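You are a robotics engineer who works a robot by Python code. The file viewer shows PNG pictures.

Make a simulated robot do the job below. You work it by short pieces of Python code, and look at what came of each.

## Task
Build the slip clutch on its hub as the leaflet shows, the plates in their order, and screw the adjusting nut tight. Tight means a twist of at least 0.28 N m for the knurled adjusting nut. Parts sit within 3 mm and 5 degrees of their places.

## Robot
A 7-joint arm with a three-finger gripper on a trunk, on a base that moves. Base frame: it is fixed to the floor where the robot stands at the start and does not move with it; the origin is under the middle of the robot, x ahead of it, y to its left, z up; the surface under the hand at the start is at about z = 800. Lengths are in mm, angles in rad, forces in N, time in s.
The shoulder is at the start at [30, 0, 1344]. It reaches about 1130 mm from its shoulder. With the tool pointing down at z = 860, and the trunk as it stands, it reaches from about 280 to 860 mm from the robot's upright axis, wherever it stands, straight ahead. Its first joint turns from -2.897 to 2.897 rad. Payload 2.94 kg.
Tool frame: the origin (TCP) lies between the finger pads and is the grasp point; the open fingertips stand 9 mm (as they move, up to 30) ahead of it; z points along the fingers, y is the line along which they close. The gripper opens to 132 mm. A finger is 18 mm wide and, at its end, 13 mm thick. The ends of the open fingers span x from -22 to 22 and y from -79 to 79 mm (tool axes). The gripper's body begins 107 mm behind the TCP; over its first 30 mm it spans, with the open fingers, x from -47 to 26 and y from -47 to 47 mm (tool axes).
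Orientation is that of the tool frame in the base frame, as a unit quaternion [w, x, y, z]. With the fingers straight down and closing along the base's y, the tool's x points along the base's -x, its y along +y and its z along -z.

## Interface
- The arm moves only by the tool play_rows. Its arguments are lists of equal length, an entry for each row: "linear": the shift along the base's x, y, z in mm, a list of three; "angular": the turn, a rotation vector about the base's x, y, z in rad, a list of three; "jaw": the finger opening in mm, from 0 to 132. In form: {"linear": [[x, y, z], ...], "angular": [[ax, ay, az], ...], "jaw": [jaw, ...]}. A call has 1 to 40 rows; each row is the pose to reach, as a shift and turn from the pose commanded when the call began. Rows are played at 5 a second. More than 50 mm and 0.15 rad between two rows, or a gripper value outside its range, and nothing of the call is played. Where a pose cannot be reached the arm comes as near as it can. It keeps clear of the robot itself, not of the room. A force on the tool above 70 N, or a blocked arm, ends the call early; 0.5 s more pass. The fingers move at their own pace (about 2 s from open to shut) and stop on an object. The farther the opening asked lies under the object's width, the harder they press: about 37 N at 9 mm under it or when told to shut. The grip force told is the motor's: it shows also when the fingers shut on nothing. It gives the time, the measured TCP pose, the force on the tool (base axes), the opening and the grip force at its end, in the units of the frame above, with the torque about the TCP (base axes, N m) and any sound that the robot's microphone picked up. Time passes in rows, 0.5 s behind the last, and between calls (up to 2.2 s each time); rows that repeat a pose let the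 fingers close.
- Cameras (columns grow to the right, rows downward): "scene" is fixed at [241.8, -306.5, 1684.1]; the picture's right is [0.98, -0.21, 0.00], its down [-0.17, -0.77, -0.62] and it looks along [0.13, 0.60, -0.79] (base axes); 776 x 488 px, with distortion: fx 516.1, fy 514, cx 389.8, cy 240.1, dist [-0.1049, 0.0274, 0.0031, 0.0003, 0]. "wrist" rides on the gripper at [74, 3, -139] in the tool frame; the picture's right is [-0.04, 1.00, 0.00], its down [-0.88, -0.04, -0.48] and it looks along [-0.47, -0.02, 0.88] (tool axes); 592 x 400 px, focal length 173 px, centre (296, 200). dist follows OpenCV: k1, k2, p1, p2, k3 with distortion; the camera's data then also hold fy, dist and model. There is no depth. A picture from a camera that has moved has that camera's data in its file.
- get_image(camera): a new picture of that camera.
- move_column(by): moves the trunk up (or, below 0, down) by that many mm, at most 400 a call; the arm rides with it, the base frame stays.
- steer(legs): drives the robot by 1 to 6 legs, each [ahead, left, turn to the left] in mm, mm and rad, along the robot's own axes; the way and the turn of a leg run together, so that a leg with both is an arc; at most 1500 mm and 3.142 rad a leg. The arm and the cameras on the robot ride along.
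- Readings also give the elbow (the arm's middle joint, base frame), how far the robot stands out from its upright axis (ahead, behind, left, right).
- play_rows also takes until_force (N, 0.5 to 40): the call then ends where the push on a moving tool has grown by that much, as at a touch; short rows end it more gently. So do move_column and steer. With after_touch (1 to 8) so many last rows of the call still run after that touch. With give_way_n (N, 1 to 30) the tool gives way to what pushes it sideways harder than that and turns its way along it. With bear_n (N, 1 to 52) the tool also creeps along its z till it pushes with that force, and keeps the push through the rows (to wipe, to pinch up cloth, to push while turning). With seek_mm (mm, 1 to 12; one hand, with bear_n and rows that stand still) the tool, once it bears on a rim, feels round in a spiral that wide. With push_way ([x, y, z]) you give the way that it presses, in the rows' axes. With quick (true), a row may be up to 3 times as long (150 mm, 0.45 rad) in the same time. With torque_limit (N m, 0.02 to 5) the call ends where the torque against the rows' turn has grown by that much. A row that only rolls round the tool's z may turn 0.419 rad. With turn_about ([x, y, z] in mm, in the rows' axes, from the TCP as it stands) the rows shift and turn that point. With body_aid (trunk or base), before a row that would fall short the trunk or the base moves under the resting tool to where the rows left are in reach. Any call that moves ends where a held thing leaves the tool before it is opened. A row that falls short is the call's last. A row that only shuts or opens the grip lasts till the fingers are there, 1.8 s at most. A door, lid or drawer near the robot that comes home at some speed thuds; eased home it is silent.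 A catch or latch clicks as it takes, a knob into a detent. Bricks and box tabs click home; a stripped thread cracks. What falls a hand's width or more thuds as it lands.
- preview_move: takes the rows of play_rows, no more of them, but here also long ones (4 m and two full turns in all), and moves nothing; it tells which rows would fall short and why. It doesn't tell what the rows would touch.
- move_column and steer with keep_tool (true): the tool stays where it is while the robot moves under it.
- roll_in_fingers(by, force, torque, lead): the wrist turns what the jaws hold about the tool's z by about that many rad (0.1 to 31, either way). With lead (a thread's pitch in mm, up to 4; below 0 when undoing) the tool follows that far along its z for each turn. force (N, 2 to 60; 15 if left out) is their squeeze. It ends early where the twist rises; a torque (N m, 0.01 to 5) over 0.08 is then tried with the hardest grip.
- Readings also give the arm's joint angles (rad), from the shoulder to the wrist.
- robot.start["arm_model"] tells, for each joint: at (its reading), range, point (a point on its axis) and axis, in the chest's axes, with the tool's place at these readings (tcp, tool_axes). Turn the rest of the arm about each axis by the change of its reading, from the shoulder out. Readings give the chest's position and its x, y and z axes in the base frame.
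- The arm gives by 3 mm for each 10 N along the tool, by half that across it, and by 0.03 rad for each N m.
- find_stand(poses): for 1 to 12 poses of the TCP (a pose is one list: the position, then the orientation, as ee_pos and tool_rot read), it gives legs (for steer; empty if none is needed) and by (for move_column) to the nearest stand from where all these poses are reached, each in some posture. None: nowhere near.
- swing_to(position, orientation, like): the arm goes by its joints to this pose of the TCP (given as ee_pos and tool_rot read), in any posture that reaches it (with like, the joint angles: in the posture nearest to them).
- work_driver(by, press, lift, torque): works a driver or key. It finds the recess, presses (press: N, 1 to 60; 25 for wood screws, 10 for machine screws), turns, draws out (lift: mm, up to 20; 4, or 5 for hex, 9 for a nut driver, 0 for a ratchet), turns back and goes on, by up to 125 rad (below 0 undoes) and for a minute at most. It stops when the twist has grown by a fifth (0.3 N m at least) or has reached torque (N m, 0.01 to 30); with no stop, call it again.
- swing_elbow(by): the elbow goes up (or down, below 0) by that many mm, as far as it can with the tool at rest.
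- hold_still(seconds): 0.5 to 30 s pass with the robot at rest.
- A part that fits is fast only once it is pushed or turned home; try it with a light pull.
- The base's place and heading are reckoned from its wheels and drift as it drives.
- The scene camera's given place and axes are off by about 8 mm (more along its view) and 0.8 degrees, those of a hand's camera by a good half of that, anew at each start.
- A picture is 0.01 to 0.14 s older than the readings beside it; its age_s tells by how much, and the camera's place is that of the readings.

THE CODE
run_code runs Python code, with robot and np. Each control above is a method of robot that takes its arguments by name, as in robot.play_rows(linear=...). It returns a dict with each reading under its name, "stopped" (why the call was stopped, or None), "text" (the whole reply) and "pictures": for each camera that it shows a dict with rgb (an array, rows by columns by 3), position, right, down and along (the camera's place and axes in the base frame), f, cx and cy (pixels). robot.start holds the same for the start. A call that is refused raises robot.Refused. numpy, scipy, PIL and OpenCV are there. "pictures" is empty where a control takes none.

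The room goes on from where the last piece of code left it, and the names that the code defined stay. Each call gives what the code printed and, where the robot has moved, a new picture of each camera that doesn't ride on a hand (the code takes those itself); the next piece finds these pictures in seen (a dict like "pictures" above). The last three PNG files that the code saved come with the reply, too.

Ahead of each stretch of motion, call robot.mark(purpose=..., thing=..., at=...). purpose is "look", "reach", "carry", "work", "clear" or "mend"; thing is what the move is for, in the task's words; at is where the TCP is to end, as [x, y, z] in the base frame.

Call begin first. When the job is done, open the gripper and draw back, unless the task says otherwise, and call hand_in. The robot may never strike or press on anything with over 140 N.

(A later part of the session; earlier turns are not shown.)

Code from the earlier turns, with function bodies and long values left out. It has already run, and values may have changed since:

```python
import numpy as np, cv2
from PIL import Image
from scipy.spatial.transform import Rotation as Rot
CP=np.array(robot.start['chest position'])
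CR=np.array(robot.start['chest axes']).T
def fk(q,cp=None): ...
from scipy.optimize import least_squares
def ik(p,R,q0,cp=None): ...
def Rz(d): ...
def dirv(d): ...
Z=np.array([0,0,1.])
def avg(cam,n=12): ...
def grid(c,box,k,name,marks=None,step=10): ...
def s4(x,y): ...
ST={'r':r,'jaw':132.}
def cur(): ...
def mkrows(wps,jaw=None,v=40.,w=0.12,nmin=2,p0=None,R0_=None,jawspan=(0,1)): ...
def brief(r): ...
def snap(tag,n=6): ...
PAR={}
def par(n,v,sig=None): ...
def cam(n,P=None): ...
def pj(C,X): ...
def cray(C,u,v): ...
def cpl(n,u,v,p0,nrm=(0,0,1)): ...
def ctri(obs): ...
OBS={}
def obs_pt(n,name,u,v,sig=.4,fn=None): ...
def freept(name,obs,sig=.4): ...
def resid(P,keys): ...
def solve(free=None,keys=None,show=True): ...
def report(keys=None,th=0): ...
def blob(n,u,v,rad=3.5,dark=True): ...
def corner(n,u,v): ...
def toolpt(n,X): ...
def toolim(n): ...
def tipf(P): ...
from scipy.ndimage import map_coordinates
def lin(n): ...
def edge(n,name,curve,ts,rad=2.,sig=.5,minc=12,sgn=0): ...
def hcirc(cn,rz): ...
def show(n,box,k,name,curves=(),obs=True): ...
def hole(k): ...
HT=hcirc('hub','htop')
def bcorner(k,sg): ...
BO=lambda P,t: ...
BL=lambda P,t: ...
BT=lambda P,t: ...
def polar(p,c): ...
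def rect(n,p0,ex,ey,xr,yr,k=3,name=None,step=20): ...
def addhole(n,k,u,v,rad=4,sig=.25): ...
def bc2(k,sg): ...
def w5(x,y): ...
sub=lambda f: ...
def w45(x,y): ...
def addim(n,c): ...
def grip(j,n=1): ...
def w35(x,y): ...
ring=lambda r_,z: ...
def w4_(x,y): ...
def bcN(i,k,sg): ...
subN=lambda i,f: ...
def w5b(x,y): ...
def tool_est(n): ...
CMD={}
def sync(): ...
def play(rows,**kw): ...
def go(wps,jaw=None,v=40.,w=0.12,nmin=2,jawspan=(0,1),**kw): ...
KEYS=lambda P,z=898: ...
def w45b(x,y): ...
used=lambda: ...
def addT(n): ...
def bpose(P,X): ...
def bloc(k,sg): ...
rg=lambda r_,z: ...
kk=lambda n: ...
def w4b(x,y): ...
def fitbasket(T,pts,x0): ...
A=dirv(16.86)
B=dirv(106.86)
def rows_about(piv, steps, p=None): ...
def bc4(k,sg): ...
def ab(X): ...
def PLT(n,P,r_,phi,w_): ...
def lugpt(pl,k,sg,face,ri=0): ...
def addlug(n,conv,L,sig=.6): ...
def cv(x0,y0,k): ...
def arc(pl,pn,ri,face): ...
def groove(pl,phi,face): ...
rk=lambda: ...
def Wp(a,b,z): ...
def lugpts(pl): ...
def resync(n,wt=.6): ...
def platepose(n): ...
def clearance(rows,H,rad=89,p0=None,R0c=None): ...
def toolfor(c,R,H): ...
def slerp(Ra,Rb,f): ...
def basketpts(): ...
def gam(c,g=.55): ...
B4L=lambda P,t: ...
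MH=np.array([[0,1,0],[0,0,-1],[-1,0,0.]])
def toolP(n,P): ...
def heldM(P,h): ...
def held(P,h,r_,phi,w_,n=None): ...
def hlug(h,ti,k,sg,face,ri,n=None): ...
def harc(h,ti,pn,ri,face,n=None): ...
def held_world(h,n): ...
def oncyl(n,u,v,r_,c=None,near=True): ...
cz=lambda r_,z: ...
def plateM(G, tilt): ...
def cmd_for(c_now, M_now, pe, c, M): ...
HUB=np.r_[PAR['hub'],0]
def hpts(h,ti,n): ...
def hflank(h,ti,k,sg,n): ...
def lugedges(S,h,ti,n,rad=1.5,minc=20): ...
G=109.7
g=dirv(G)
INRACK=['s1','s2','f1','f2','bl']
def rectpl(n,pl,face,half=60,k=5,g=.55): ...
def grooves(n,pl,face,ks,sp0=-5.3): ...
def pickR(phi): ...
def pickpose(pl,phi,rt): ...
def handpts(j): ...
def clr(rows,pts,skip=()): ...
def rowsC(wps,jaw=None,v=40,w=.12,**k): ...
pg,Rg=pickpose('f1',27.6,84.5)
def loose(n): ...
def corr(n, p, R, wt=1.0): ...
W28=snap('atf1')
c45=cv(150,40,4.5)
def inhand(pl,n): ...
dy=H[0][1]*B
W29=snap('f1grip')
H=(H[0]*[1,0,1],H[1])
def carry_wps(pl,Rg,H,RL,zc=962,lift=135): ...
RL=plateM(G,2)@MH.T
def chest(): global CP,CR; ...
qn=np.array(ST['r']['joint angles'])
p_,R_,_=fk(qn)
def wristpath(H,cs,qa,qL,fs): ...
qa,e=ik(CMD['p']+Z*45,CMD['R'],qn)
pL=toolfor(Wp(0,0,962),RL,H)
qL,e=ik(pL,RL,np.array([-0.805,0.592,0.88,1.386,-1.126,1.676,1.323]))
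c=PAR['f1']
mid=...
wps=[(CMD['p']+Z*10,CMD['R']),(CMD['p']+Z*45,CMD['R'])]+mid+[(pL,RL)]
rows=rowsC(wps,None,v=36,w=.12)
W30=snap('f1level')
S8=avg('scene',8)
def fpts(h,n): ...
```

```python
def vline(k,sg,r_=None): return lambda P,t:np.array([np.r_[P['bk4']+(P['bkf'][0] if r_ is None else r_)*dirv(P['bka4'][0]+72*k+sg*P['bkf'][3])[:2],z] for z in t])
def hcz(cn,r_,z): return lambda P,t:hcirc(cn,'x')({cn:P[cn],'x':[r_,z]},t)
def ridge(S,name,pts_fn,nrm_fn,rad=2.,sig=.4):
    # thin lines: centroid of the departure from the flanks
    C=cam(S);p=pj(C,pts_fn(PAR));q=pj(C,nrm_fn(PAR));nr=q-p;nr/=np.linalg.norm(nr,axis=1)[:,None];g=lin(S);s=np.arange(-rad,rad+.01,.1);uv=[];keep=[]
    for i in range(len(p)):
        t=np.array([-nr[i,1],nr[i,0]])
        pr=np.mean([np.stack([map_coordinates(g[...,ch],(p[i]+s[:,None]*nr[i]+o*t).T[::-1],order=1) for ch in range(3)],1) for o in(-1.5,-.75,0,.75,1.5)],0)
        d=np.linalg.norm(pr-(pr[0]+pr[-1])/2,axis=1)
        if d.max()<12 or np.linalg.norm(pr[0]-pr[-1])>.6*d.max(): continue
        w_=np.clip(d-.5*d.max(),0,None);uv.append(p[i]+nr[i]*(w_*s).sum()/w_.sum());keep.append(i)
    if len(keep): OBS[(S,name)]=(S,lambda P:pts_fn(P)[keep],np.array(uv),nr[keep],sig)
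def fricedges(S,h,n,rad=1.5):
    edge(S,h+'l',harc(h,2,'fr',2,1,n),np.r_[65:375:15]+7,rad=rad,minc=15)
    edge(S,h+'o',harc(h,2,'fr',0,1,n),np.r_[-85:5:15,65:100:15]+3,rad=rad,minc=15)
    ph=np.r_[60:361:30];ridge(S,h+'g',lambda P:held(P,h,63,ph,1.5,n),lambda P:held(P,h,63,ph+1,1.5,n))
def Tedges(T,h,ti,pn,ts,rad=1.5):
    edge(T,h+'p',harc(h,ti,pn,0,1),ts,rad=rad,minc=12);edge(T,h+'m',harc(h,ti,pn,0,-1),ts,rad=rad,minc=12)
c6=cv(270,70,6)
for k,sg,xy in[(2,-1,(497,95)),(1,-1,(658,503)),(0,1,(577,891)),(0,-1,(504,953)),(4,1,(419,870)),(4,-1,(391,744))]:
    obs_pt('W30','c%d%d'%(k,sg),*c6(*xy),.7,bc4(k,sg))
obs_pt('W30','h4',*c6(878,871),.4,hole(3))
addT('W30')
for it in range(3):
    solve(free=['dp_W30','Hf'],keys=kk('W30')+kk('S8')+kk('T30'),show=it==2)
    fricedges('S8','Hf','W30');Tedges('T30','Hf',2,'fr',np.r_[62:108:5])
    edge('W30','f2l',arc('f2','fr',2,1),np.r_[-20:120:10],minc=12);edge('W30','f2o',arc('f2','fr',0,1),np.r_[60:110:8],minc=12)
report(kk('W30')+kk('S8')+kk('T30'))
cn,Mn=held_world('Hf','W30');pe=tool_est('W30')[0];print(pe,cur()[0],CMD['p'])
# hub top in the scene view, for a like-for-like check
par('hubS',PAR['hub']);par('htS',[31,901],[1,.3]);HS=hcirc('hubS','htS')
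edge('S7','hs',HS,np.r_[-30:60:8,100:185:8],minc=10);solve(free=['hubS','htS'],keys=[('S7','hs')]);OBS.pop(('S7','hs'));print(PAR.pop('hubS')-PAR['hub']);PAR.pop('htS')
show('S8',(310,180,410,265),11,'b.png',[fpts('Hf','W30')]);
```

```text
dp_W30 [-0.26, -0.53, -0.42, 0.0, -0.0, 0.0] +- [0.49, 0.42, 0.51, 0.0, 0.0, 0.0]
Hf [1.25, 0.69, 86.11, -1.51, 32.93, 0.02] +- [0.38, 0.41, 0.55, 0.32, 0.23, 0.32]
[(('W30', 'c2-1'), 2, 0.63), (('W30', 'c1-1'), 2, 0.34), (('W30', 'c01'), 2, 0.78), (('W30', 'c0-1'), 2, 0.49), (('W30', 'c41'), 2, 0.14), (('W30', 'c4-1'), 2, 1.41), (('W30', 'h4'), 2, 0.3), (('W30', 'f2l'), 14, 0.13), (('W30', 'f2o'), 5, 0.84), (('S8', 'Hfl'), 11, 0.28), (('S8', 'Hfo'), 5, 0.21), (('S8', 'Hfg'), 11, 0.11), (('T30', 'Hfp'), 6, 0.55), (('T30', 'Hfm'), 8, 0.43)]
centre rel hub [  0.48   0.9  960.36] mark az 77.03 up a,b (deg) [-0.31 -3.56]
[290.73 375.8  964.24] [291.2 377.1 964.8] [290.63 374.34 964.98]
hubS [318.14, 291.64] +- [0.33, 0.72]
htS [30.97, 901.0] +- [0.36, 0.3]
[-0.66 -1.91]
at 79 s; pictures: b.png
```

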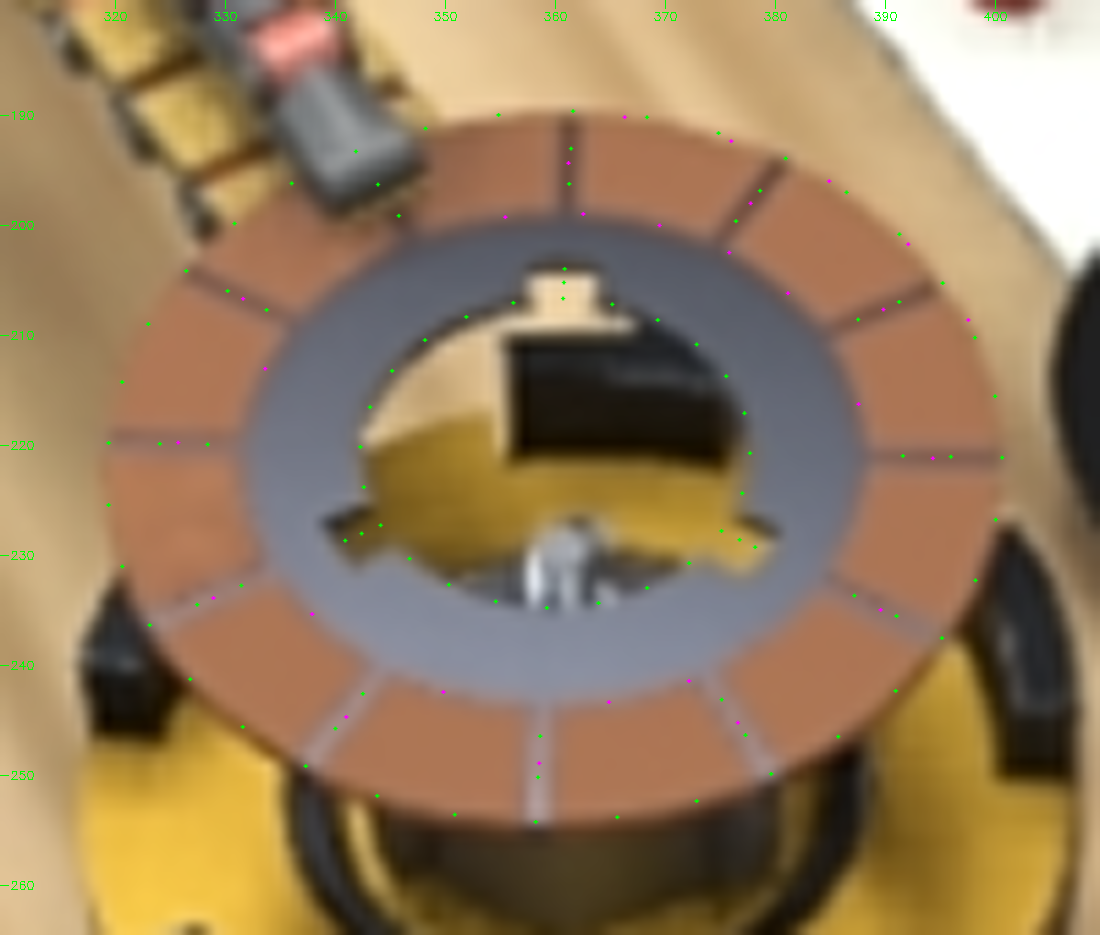

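```python
def plateM2(mark,G,tilt): return Rot.from_rotvec(-dirv(G+90)*np.radians(tilt)).as_matrix()@Rz(mark)
KEY=PAR['base'][1]+60
AX0=HUB+[-.2,-.2,0]
r=go([cmd_for(cn,Mn,pe,AX0+Z*909,plateM2(KEY,G,3.5))],v=16)
def levelfit(n,S,h,kind,pts=(),holes=(),free=()):
    for k,sg,uv in pts: obs_pt(n,'c%d%d'%(k,sg),*uv,.7,bc4(k,sg))
    for k,rad in holes:
        u,v=pj(cam(n),hole(k)(PAR))[0];addhole(n,k,u,v,rad,.5)
    for it in range(3):
        if kind=='f': fricedges(S,h,n,2 if it==0 else 1.5)
        elif kind=='s': lugedges(S,h,1,n,2 if it==0 else 1.5,12)
        elif kind=='b': blueedges(S,h,n,2 if it==0 else 1.5)
        solve(free=['dp_'+n]+list(free),keys=kk(n)+kk(S)+[k for k in OBS if free and k[1].startswith(h) and k[0] not in(S,n)],show=it==2)
    report(kk(n)+kk(S))
    c,M=held_world(h,n);pe=tool_est(n)[0];print('true-cmd',pe-CMD['p']);return c,M,pe
W31=snap('f1low');addim('W31',W31);loose('W31');S9=avg('scene',8);addim('S9',S9)
cn,Mn,pe=levelfit('W31','S9','Hf','f',holes=[(0,7),(3,5)])
show('W31',(250,60,430,260),6,'a.png',[basketpts(),HT]);
show('S9',(310,195,410,290),11,'b.png',[fpts('Hf','W31'),KEYS(PAR,900)]);
```

```text
t 80.8 p [292.5, 372.3, 912.9] F [0.2, -1.4, -2.5] T [0.2, 0.07, -0.01] w 3.9 g 35.3 q [-0.803, 1.07, 0.096, 1.848, -1.105, 1.597, 1.459] stop None
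   ["joints allow a turn about the tool's z of: [1.571, -4.363]"]
   meas-cmd [ 1.96 -0.95 -0.65] [-0.17 -0.37 -0.13]
dp_W31 [0.58, -0.1, 0.22, 0.0, -0.0, 0.0] +- [0.4, 0.36, 0.54, 0.0, 0.0, 0.0]
[(('W31', 'h1'), 2, 0.24), (('W31', 'h4'), 2, 0.42), (('S9', 'Hfl'), 9, 0.2), (('S9', 'Hfo'), 9, 0.19), (('S9', 'Hfg'), 11, 0.12)]
centre rel hub [  0.42  -2.53 910.2 ] mark az 76.49 up a,b (deg) [-0.25 -3.11]
true-cmd [ 1.91 -0.45 -0.14]
at 81 s; pictures: scene, a.png, b.png
```

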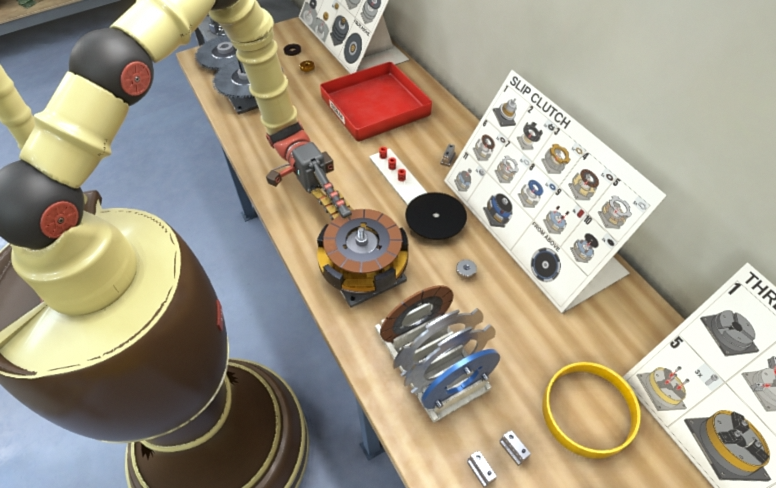

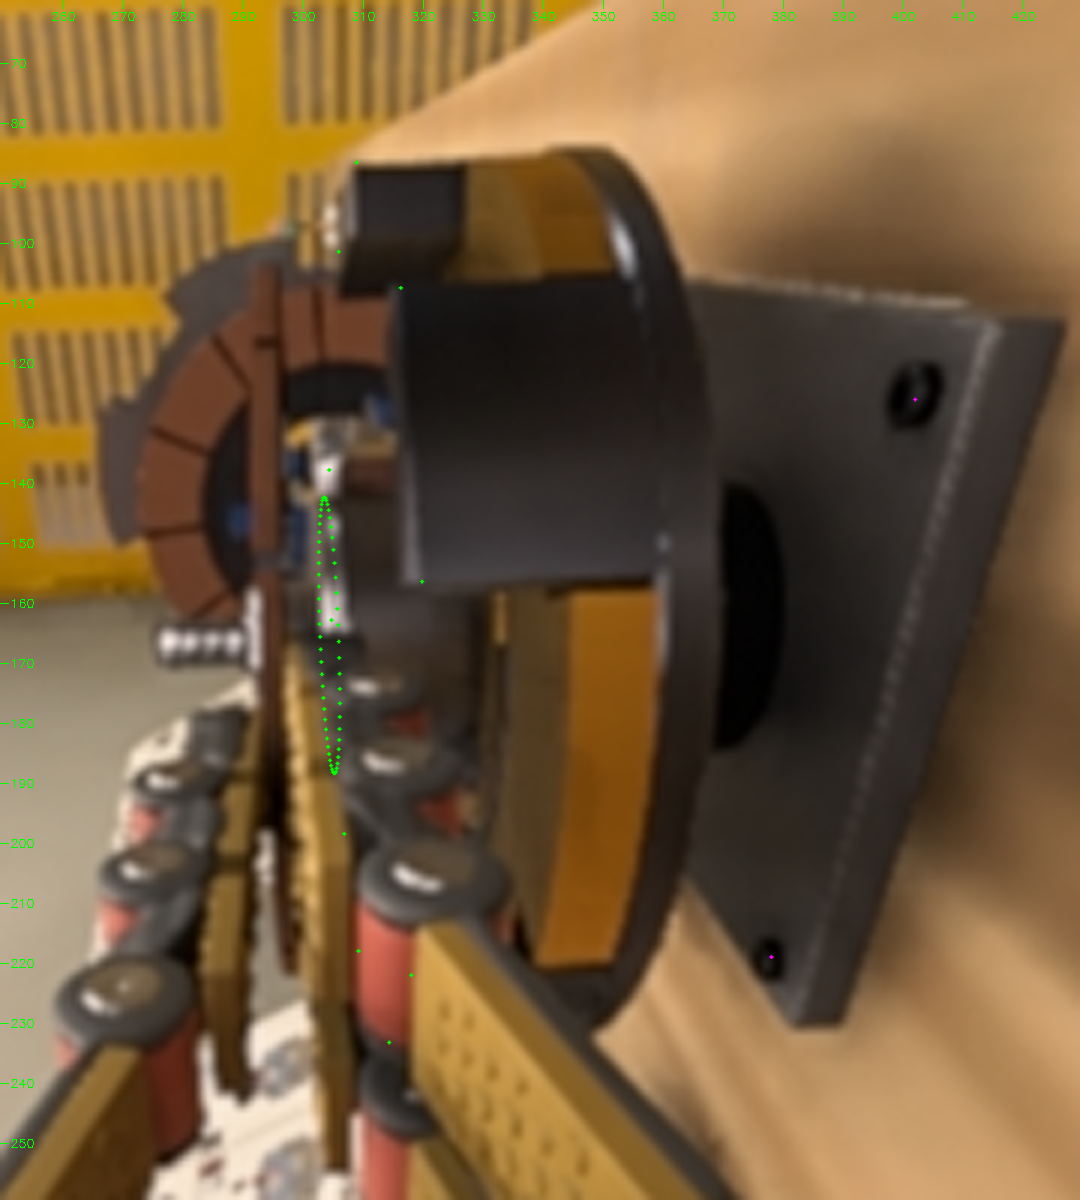

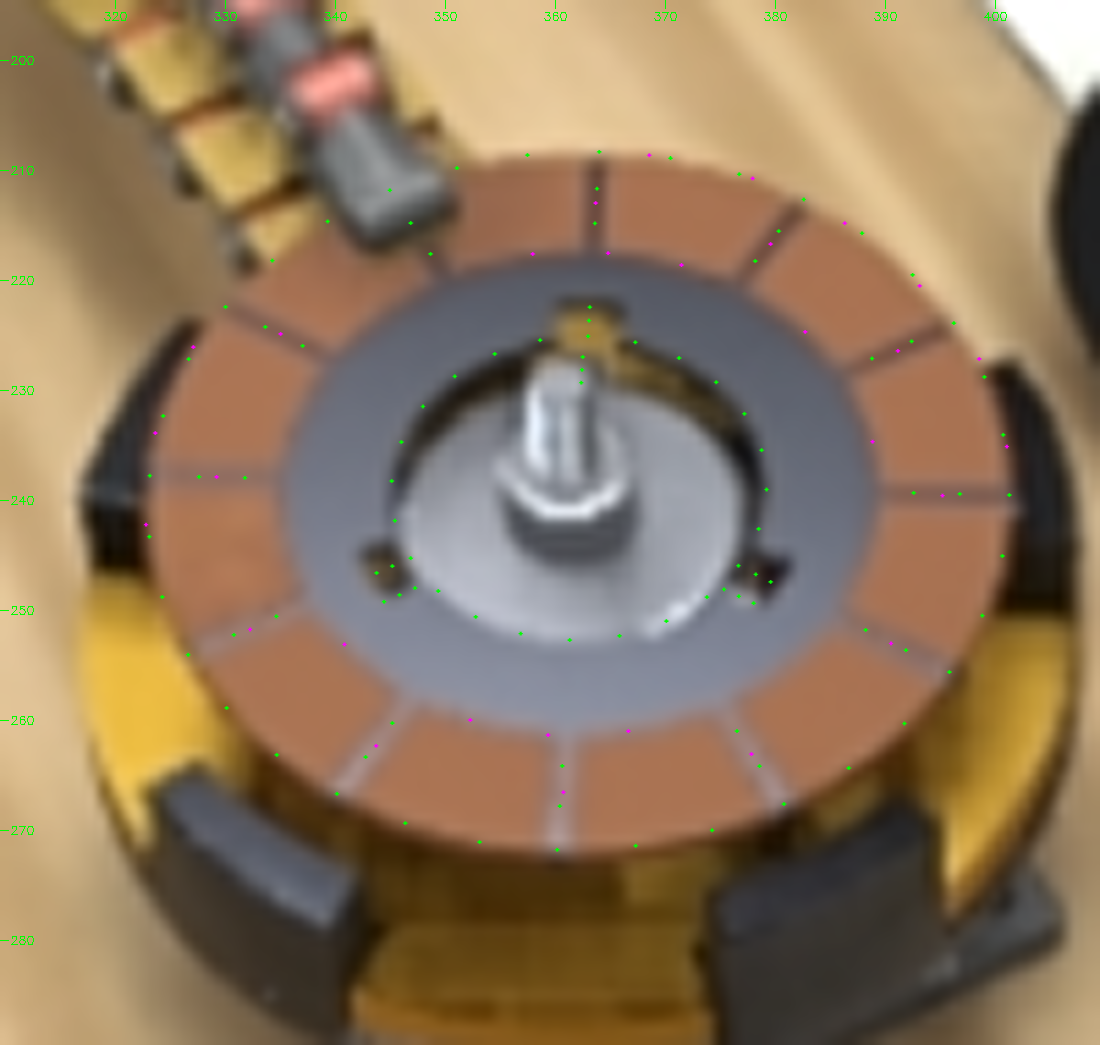

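```python
r=go([cmd_for(cn,Mn,pe,AX0+Z*907,plateM2(KEY,G,3.3)),cmd_for(cn,Mn,pe,AX0+Z*897,plateM2(KEY,G,3.5)),cmd_for(cn,Mn,pe,AX0+Z*888,plateM2(KEY,G,4.2))],v=2.2,w=.02,until_force=5)
W32=snap('f1in');addim('W32',W32);loose('W32');S10=avg('scene',8);addim('S10',S10)
cn,Mn,pe=levelfit('W32','S10','Hf','f',holes=[(0,7),(3,5)])
show('W32',(250,60,430,260),6,'a.png',[basketpts(),HT]);
show('S10',(310,195,410,290),10,'b.png',[fpts('Hf','W32'),KEYS(PAR,900)]);
```

```text
t 84.1 p [288.2, 375.0, 892.5] F [3.5, -2.2, -2.0] T [0.14, 0.01, 0.2] w 3.9 g 35.3 q [-0.813, 1.098, 0.108, 1.829, -1.105, 1.573, 1.47] stop None
   ["joints allow a turn about the tool's z of: [1.571, -4.363]"]
   meas-cmd [-0.54 -0.11 -0.49] [-0.33 -0.58  0.26]
dp_W32 [0.68, -1.32, 0.38, 0.0, -0.0, -0.0] +- [0.4, 0.36, 0.53, 0.0, 0.0, 0.0]
[(('W32', 'h1'), 2, 0.26), (('W32', 'h4'), 2, 0.28), (('S10', 'Hfl'), 13, 0.29), (('S10', 'Hfo'), 9, 0.46), (('S10', 'Hfg'), 11, 0.1)]
centre rel hub [ -0.76  -0.1  888.41] mark az 77.0 up a,b (deg) [ 0.32 -4.03]
true-cmd [ 1.12 -0.64  0.03]
at 84 s; pictures: scene, a.png, b.png
```

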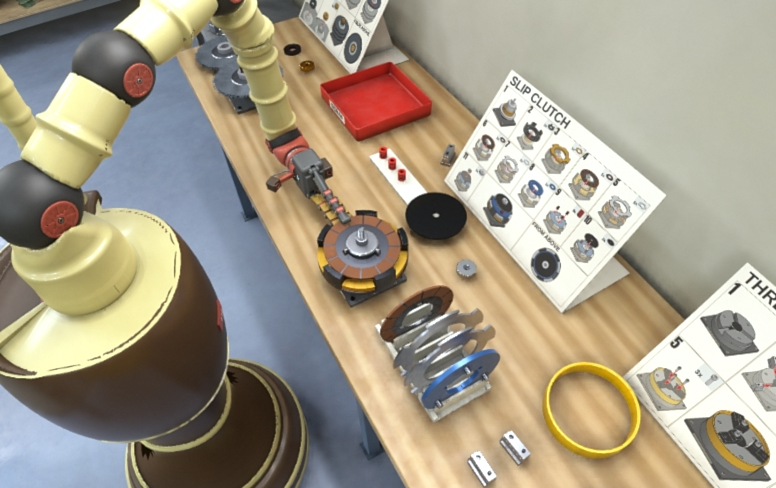

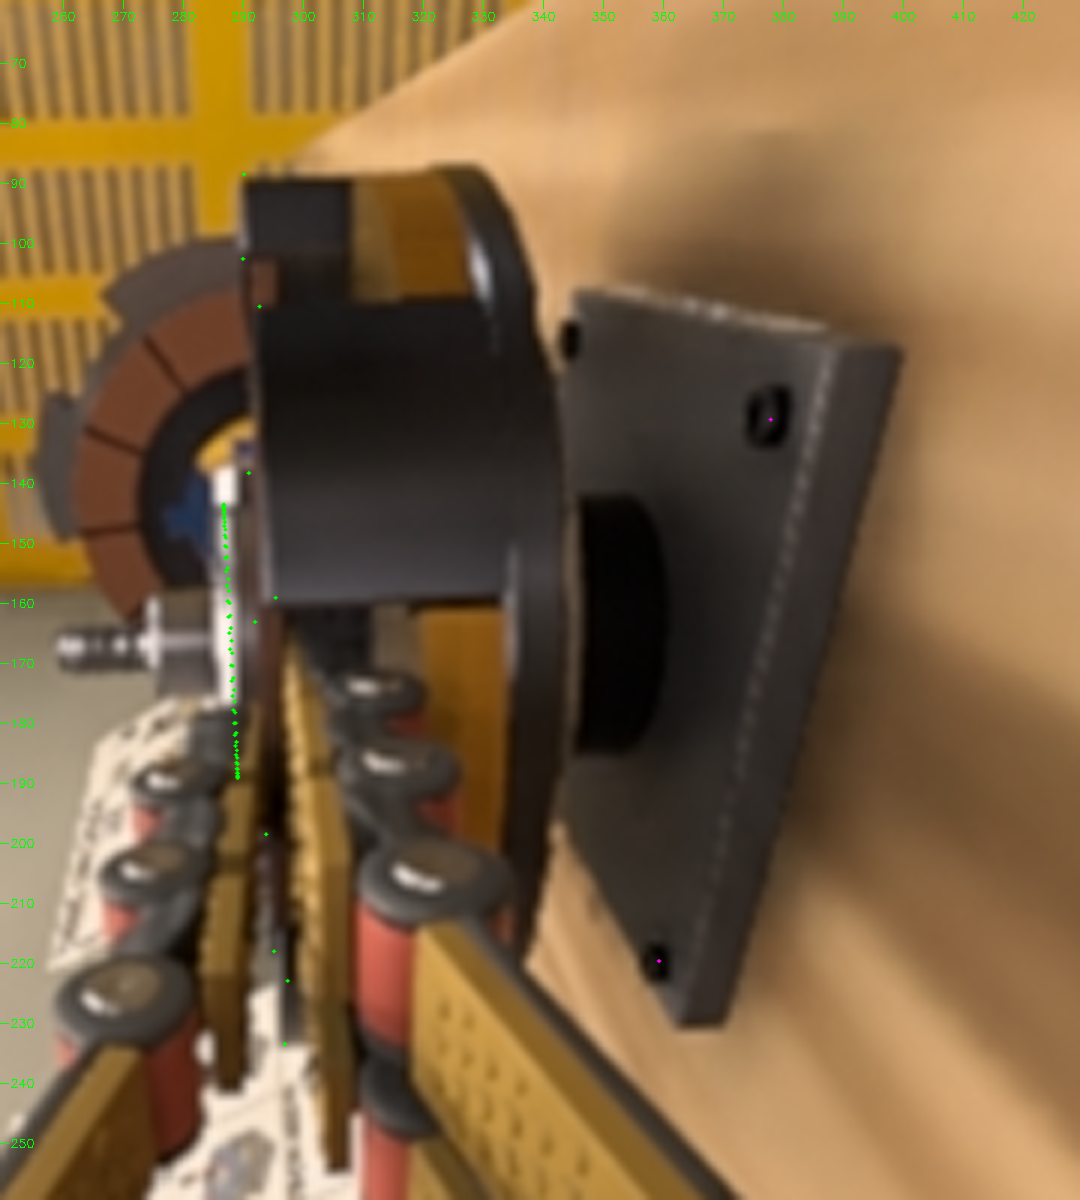

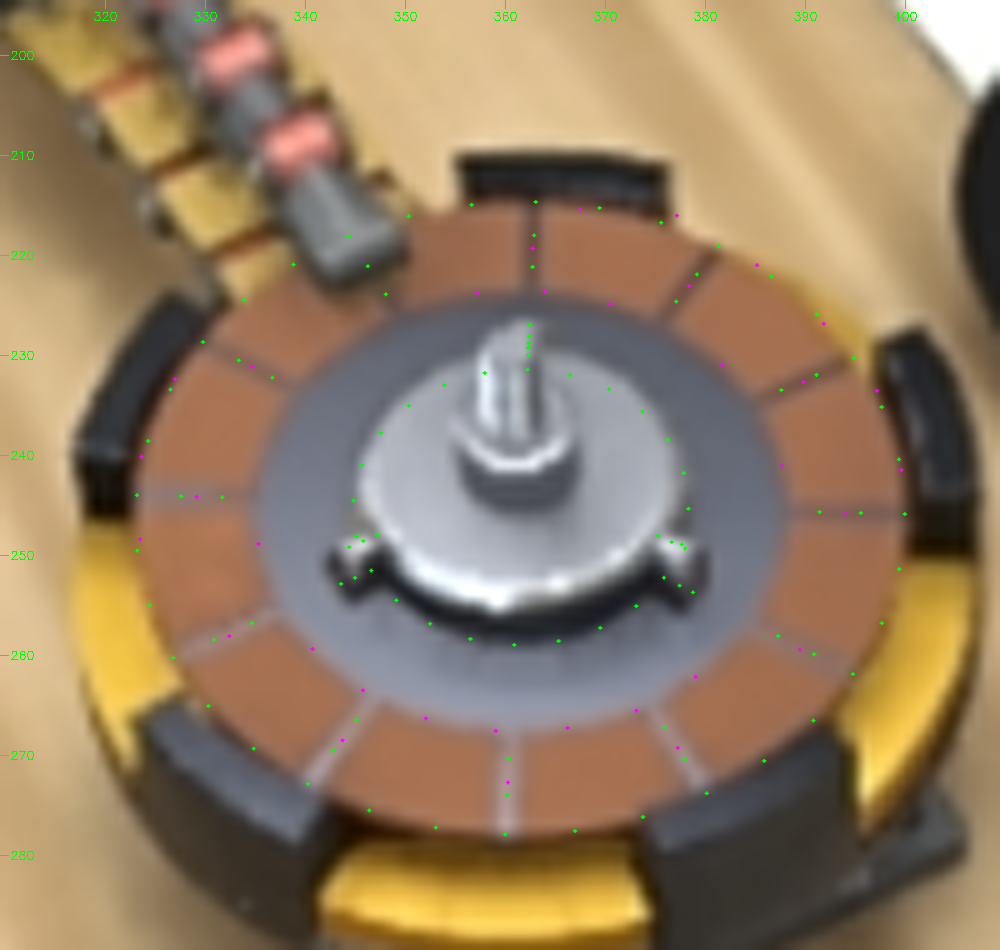

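```python
robot.mark(purpose='clear',thing='friction plate',at=(CMD['p']+50*g).tolist())
ds=[(0,.3),(0,.6),(3,.6),(7,.3),(11,-1),(15,-3),(19,-4),(25,-4),(36,-2),(50,4)]
r=play(dict(linear=[(g*d+Z*z).tolist() for d,z in ds],angular=[[0,0,0]]*len(ds),jaw=[10]*len(ds)))
W33=snap('f1out');addim('W33',W33);S11=avg('scene',8);addim('S11',S11)
def flat(z,r_=74.6): return np.array([np.r_[PAR['hub']+r_*dirv(a)[:2],z] for a in range(0,360,8)])
grid(gam(W33),(240,60,400,260),6,'a.png',pj(cam('W33'),flat(874)));
show('S11',(310,195,410,300),9,'b.png',[flat(874),flat(874,51.3)]);
```

```text
t 87.0 p [272.6, 421.9, 896.2] F [-0.4, -0.3, -1.0] T [-0.01, 0.02, -0.02] w 9.8 g 0.0 q [-0.895, 1.11, 0.093, 1.772, -1.018, 1.613, 1.421] stop None
   ["joints allow a turn about the tool's z of: [1.571, -4.363]"]
   meas-cmd [ 0.71 -0.28 -0.79] [-0.46 -0.34 -0.15]
at 87 s; pictures: scene, a.png, b.png
```

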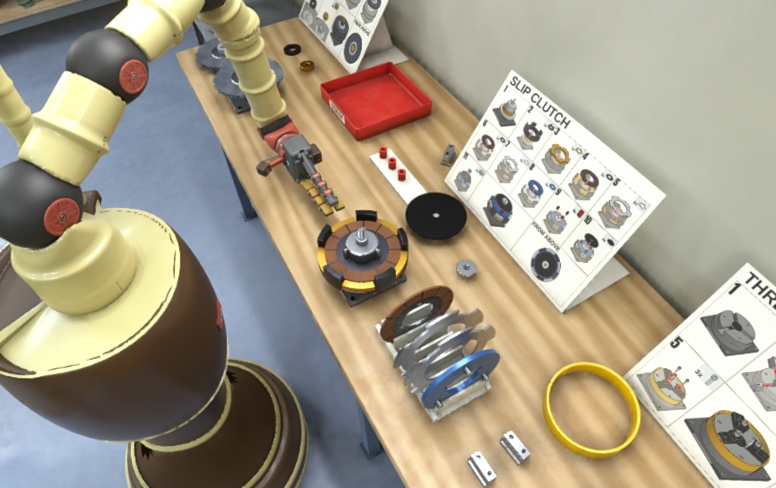

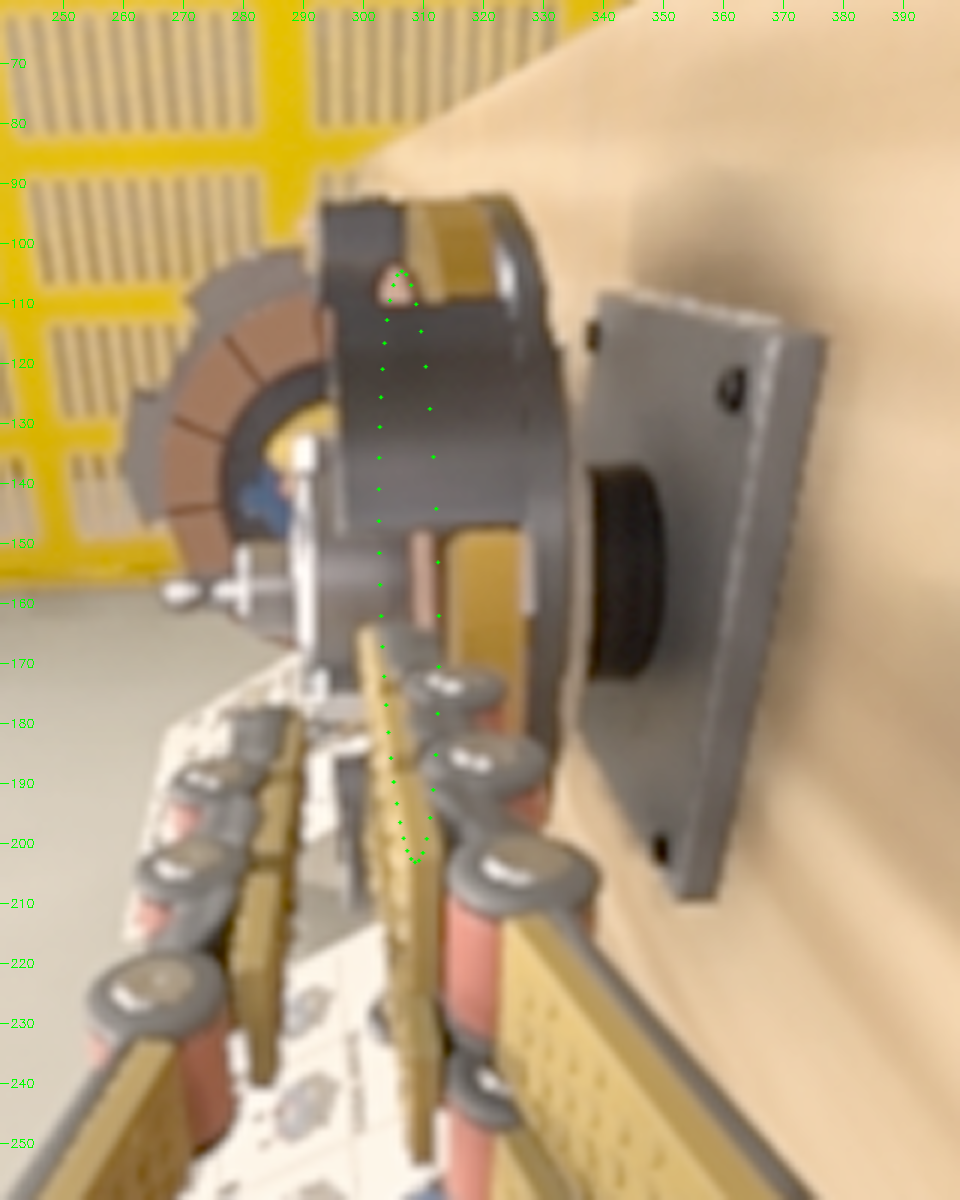

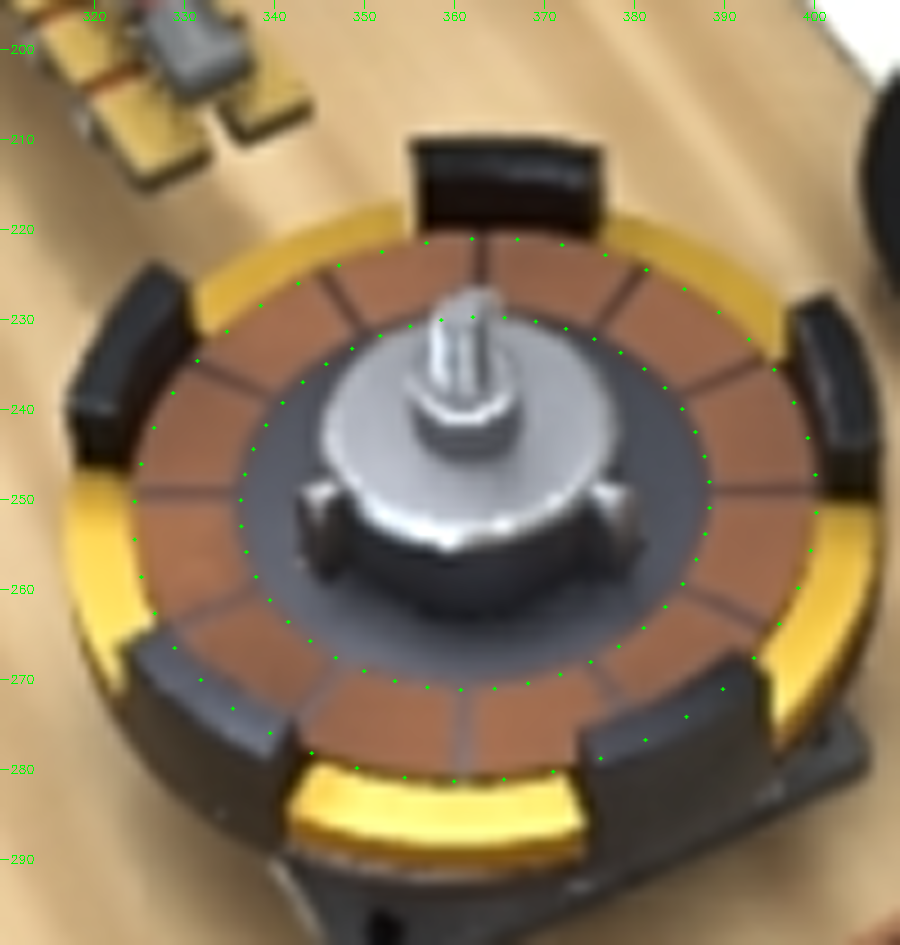

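```python
def reach_rows(pl,phi,rt,jaw,back=30):
    pg,Rg=pickpose(pl,phi,rt);pre=pg-Rg[:,2]*back;R0c=CMD['R'];a,b,z=ab(pre)[0]
    wps=[(Wp(-8,135,945),slerp(R0c,Rg,.1)),(Wp(a*.3,55,1015),slerp(R0c,Rg,.42)),(Wp(a*.8,b*.5,1045),slerp(R0c,Rg,.82)),(pre-Rg[:,2]*14+B*12,Rg),(pre,Rg)]
    rows=rowsC(wps,jaw,v=44,w=.125);print(len(rows['jaw']),clr(rows,handpts(max(jaw,ST['jaw']))));pv=robot.preview_move(**rows);print(pv['text'])
    return rows,pg,Rg,'every row' in pv['text']
rows,pg,Rg,ok=reach_rows('s1',0,99,13)
if ok:
    robot.mark(purpose='reach',thing='steel plate',at=pg.tolist())
    r=play(rows)
    W34=snap('overs1');addim('W34',W34);loose('W34')
    show('W34',(190,60,490,280),4.5,'w.png',[arc('bl','blr',0,-1),arc('f2','fr',0,1),basketpts(),lugpts('s1'),lugpts('s2')]);
```

```text
15 [18, 20, 35, 51, 63, 58, 52, 52, 59, 79, 73, 60, 37, 24, 13]
every row is in reach
t 91.2 p [408.2, 56.6, 1021.0] F [-0.5, -0.2, -1.0] T [-0.01, -0.02, 0.0] w 12.2 g 0.1 q [0.337, 0.56, -0.086, 1.838, -0.002, 0.822, -0.627] stop None
   ["joints allow a turn about the tool's z of: [3.491, -2.269]"]
   meas-cmd [ 2.08 -0.35 -0.36] [-0.23 -0.03 -0.31]
at 91 s; pictures: scene, w.png
```

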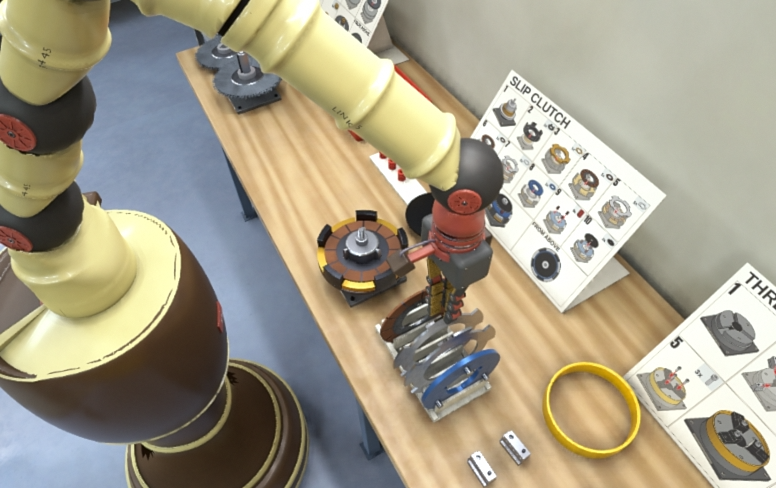

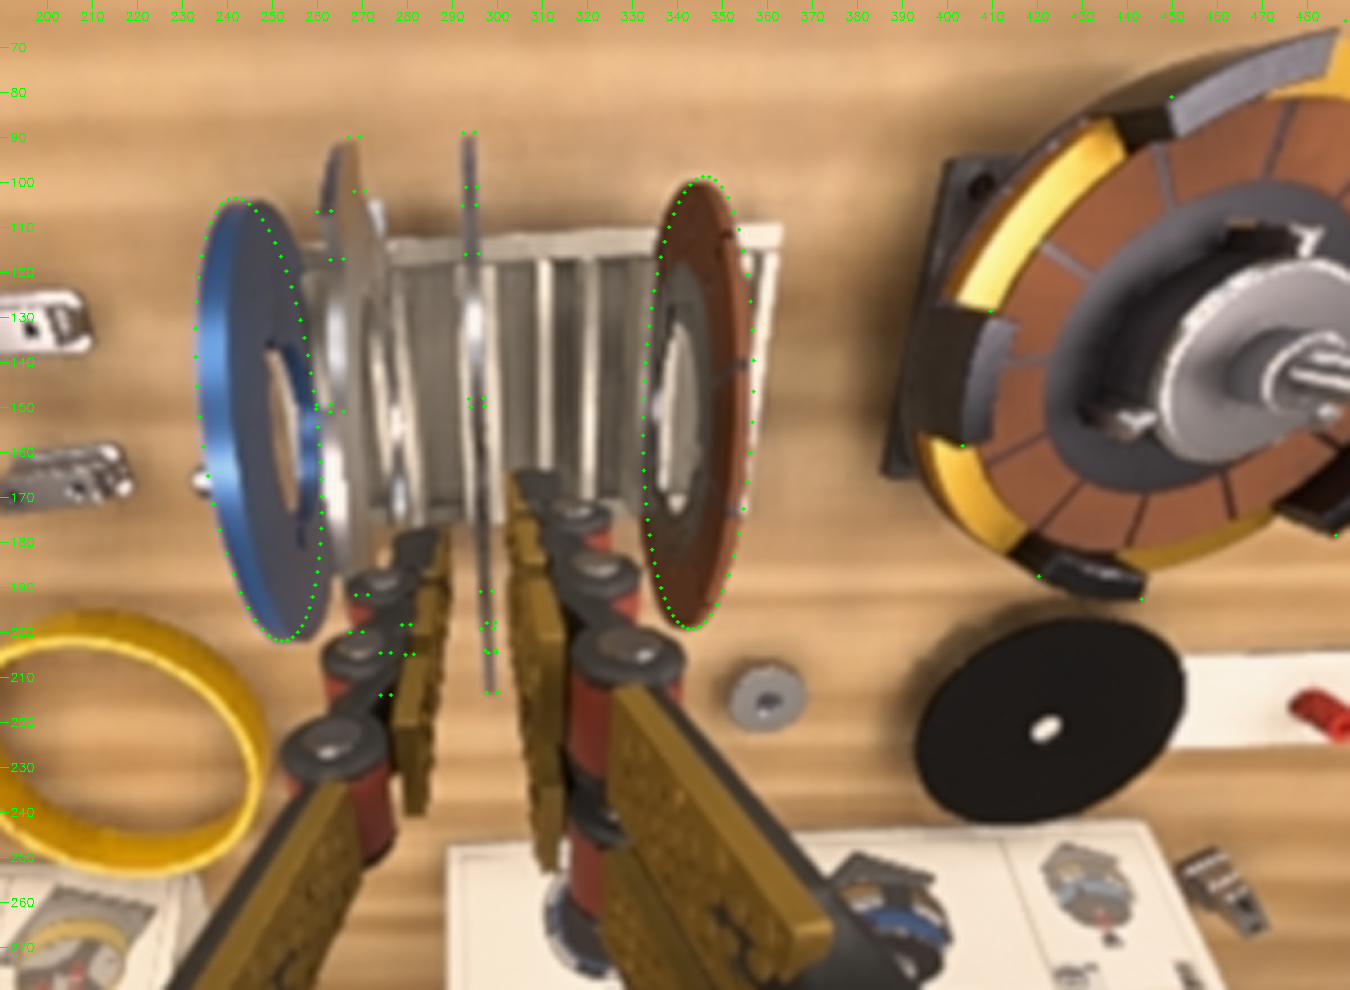

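```python
def rackfit(n,tgt=None,free=()):
    u,v=pj(cam(n),PAR['caph'])[0]
    if 340<u<560:
        b=blob(n,u,v,5,False);obs_pt(n,'caph',b[1],b[2],.5)
    for it in range(3):
        R_=2 if it==0 else 1.3
        if 'bl' in INRACK and tgt!='bl': edge(n,'blm',arc('bl','blr',0,-1),np.r_[-60:85:7],minc=15,rad=R_);edge(n,'blo',arc('bl','blr',0,1),np.r_[85:110:5],minc=15,rad=R_)
        if 'f2' in INRACK and tgt!='f2': edge(n,'f2o',arc('f2','fr',0,1),np.r_[-50:100:7],minc=15,rad=R_);edge(n,'f2m',arc('f2','fr',0,-1),np.r_[105:140:6],minc=15,rad=R_)
        if tgt in('s1','s2'):
            edge(n,tgt+'m',arc(tgt,'lug',0,-1),np.r_[56:90:5,-16:0:4],minc=12,rad=1.3);edge(n,tgt+'p',arc(tgt,'lug',0,1),np.r_[56:90:5,-16:0:4],minc=12,rad=1.3)
        solve(free=['dp_'+n]+list(free),keys=kk(n)+[k for k in rk() if k[0]!=n and k[1][:2] in free],show=it==2)
    report(kk(n));pe,Re=tool_est(n);print('true-cmd',pe-CMD['p'],Rot.from_matrix(Re@CMD['R'].T).as_rotvec(degrees=True))
rackfit('W34','s1',['s1'])
pg,Rg=pickpose('s1',0,99)
r=go([corr('W34',pg,Rg,.5)],v=6,until_force=5)
if r['stopped'] is None:
    W35=snap('ats1');addim('W35',W35);loose('W35');rackfit('W35','s1',['s1'])
    H=inhand('s1','W35');dy=H[0][1]*B*.7
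    r=play(dict(linear=[dy.tolist()]*2,angular=[[0,0,0]]*2,jaw=[ST['jaw'],0]) if abs(H[0][1])>.8 else dict(linear=[[0,0,0]],angular=[[0,0,0]],jaw=[0]))
    W36=snap('s1grip');addim('W36',W36)
    H=(H[0]*[1,0,1],H[1]);INRACK.remove('s1')
    RL=plateM(G,2)@MH.T
    wps=carry_wps('s1',Rg,H,RL,lift=165)
    rows=rowsC(wps,None,v=42,w=.12);print(len(rows['jaw']),clearance(rows,H,89));print(robot.preview_move(**rows)['text'])
    Image.fromarray(np.hstack([grid(W35,(240,70,350,260),5,None),grid(W36,(240,70,350,260),5,None)])).save('a.png')
```

```text
dp_W34 [-0.78, -0.31, 1.04, -0.0, 0.0, 0.0] +- [0.56, 0.43, 0.3, 0.0, 0.0, 0.0]
s1 [14.82, -251.84, 892.42, -0.13, 0.36, 0.21] +- [0.19, 0.43, 0.22, 0.18, 0.32, 0.2]
[(('W34', 'caph'), 2, 0.21), (('W34', 'blm'), 21, 0.2), (('W34', 'blo'), 5, 0.17), (('W34', 'f2o'), 20, 0.26), (('W34', 'f2m'), 6, 0.23), (('W34', 's1m'), 11, 0.14), (('W34', 's1p'), 10, 0.13)]
true-cmd [ 2.69 -0.3  -0.41] [-0.26  0.03 -0.11]
t 93.0 p [403.7, 57.6, 993.0] F [0.1, -0.3, 0.4] T [0.04, 0.02, -0.03] w 12.2 g 0.0 q [0.339, 0.578, -0.058, 1.854, -0.002, 0.761, -0.628] stop None
   ["joints allow a turn about the tool's z of: [3.491, -2.269]"]
   meas-cmd [-0.97  0.39  1.38] [-0.36 -0.02 -0.36]
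dp_W35 [0.14, 0.87, 0.49, 0.0, -0.0, -0.0] +- [0.52, 0.36, 0.27, 0.0, 0.0, 0.0]
s1 [14.86, -251.77, 892.46, -0.08, 0.35, 0.27] +- [0.17, 0.4, 0.21, 0.17, 0.29, 0.18]
[(('W35', 'caph'), 2, 0.24), (('W35', 'blm'), 21, 0.19), (('W35', 'blo'), 5, 0.14), (('W35', 'f2o'), 20, 0.25), (('W35', 'f2m'), 6, 0.21), (('W35', 's1m'), 11, 0.26), (('W35', 's1p'), 10, 0.29)]
true-cmd [-0.55  0.17  0.53] [-0.27 -0.12 -0.14]
in hand [-1.6  -0.5  99.69] [-0.52  0.17 -0.35]
t 94.2 p [404.7, 58.3, 992.0] F [-1.0, 0.4, 0.4] T [-0.02, -0.01, -0.01] w 4.0 g 35.1 q [0.339, 0.579, -0.058, 1.852, -0.002, 0.761, -0.628] stop None
   ['mean force: [0.25, -0.22, -0.11]', "joints allow a turn about the tool's z of: [3.491, -2.269]"]
   meas-cmd [0.03 1.09 0.38] [-0.24 -0.   -0.36]
18 [34, 34, 34, 35, 29, 30, 34, 40, 51, 47, 41, 34, 32, 34, 44, 59, 53, 51]
every row is in reach
at 94 s; pictures: scene, a.png
```

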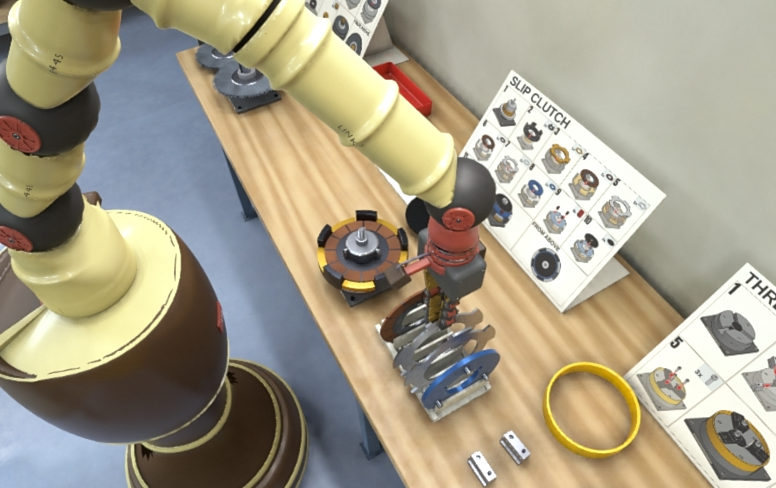

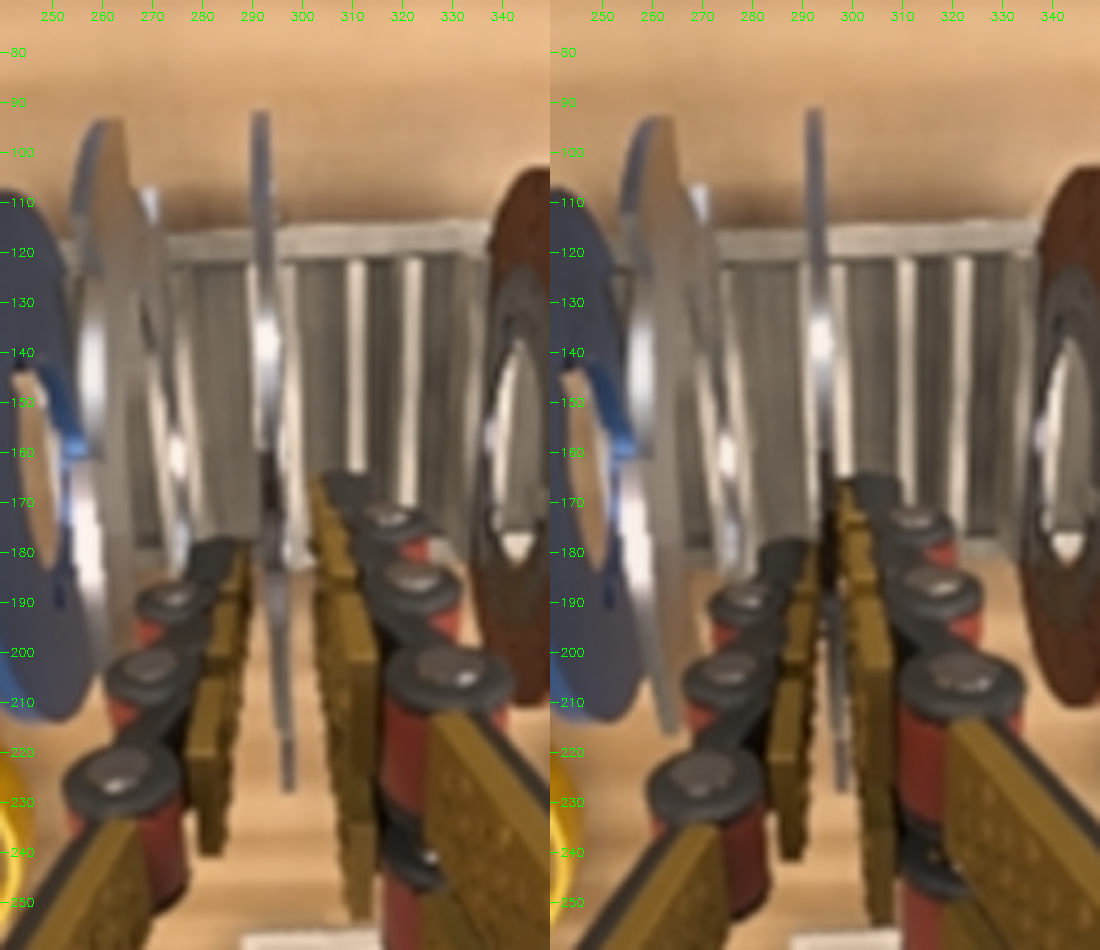

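```python
wps=carry_wps('s1',Rg,H,RL,lift=165)+[(toolfor(Wp(0,0,910),RL,H),RL)]
rows=rowsC(wps,None,v=42,w=.12);print(len(rows['jaw']),clearance(rows,H,89));pv=robot.preview_move(**rows)['text'];print(pv)
if 'every row' in pv:
    robot.mark(purpose='carry',thing='steel plate',at=toolfor(Wp(0,0,886),RL,H).tolist())
    r=play(rows)
    W37=snap('s1low');addim('W37',W37);loose('W37');S12=avg('scene',8);addim('S12',S12)
    PAR['th'][1]=4;PAR['th'][2]=4
    par('Hs',np.r_[H[0]+[0,1,0],Rot.from_matrix(H[1]@MH.T).as_rotvec(degrees=True)+[-1,0,0]],[.8,1,.8,1.5,.5,1])
    addT('W37')
    for it in range(2):
        Tedges('T37','Hs',1,'lug',np.r_[56:92:5],rad=2);solve(free=['Hs'],keys=kk('T37'),show=False)
    show('W37',(250,60,430,260),6,'a.png',[basketpts(),HT,hpts('Hs',1,'W37')]);
    show('S12',(305,190,415,295),10,'b.png',[hpts('Hs',1,'W37'),basketpts()]);
```

```text
20 [34, 34, 34, 35, 29, 30, 33, 38, 47, 49, 44, 37, 32, 32, 38, 52, 63, 50, 47, 47]
every row is in reach
t 98.7 p [283.5, 390.7, 911.7] F [0.7, 0.0, -3.2] T [0.4, 0.14, -0.02] w 4.0 g 35.0 q [-0.84, 1.031, 0.253, 1.721, -1.075, 1.585, 1.459] stop None
   ["joints allow a turn about the tool's z of: [1.571, -4.363]"]
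   meas-cmd [-0.2   3.67 -1.78] [0.86 0.13 0.17]
at 99 s; pictures: scene, a.png, b.png
```

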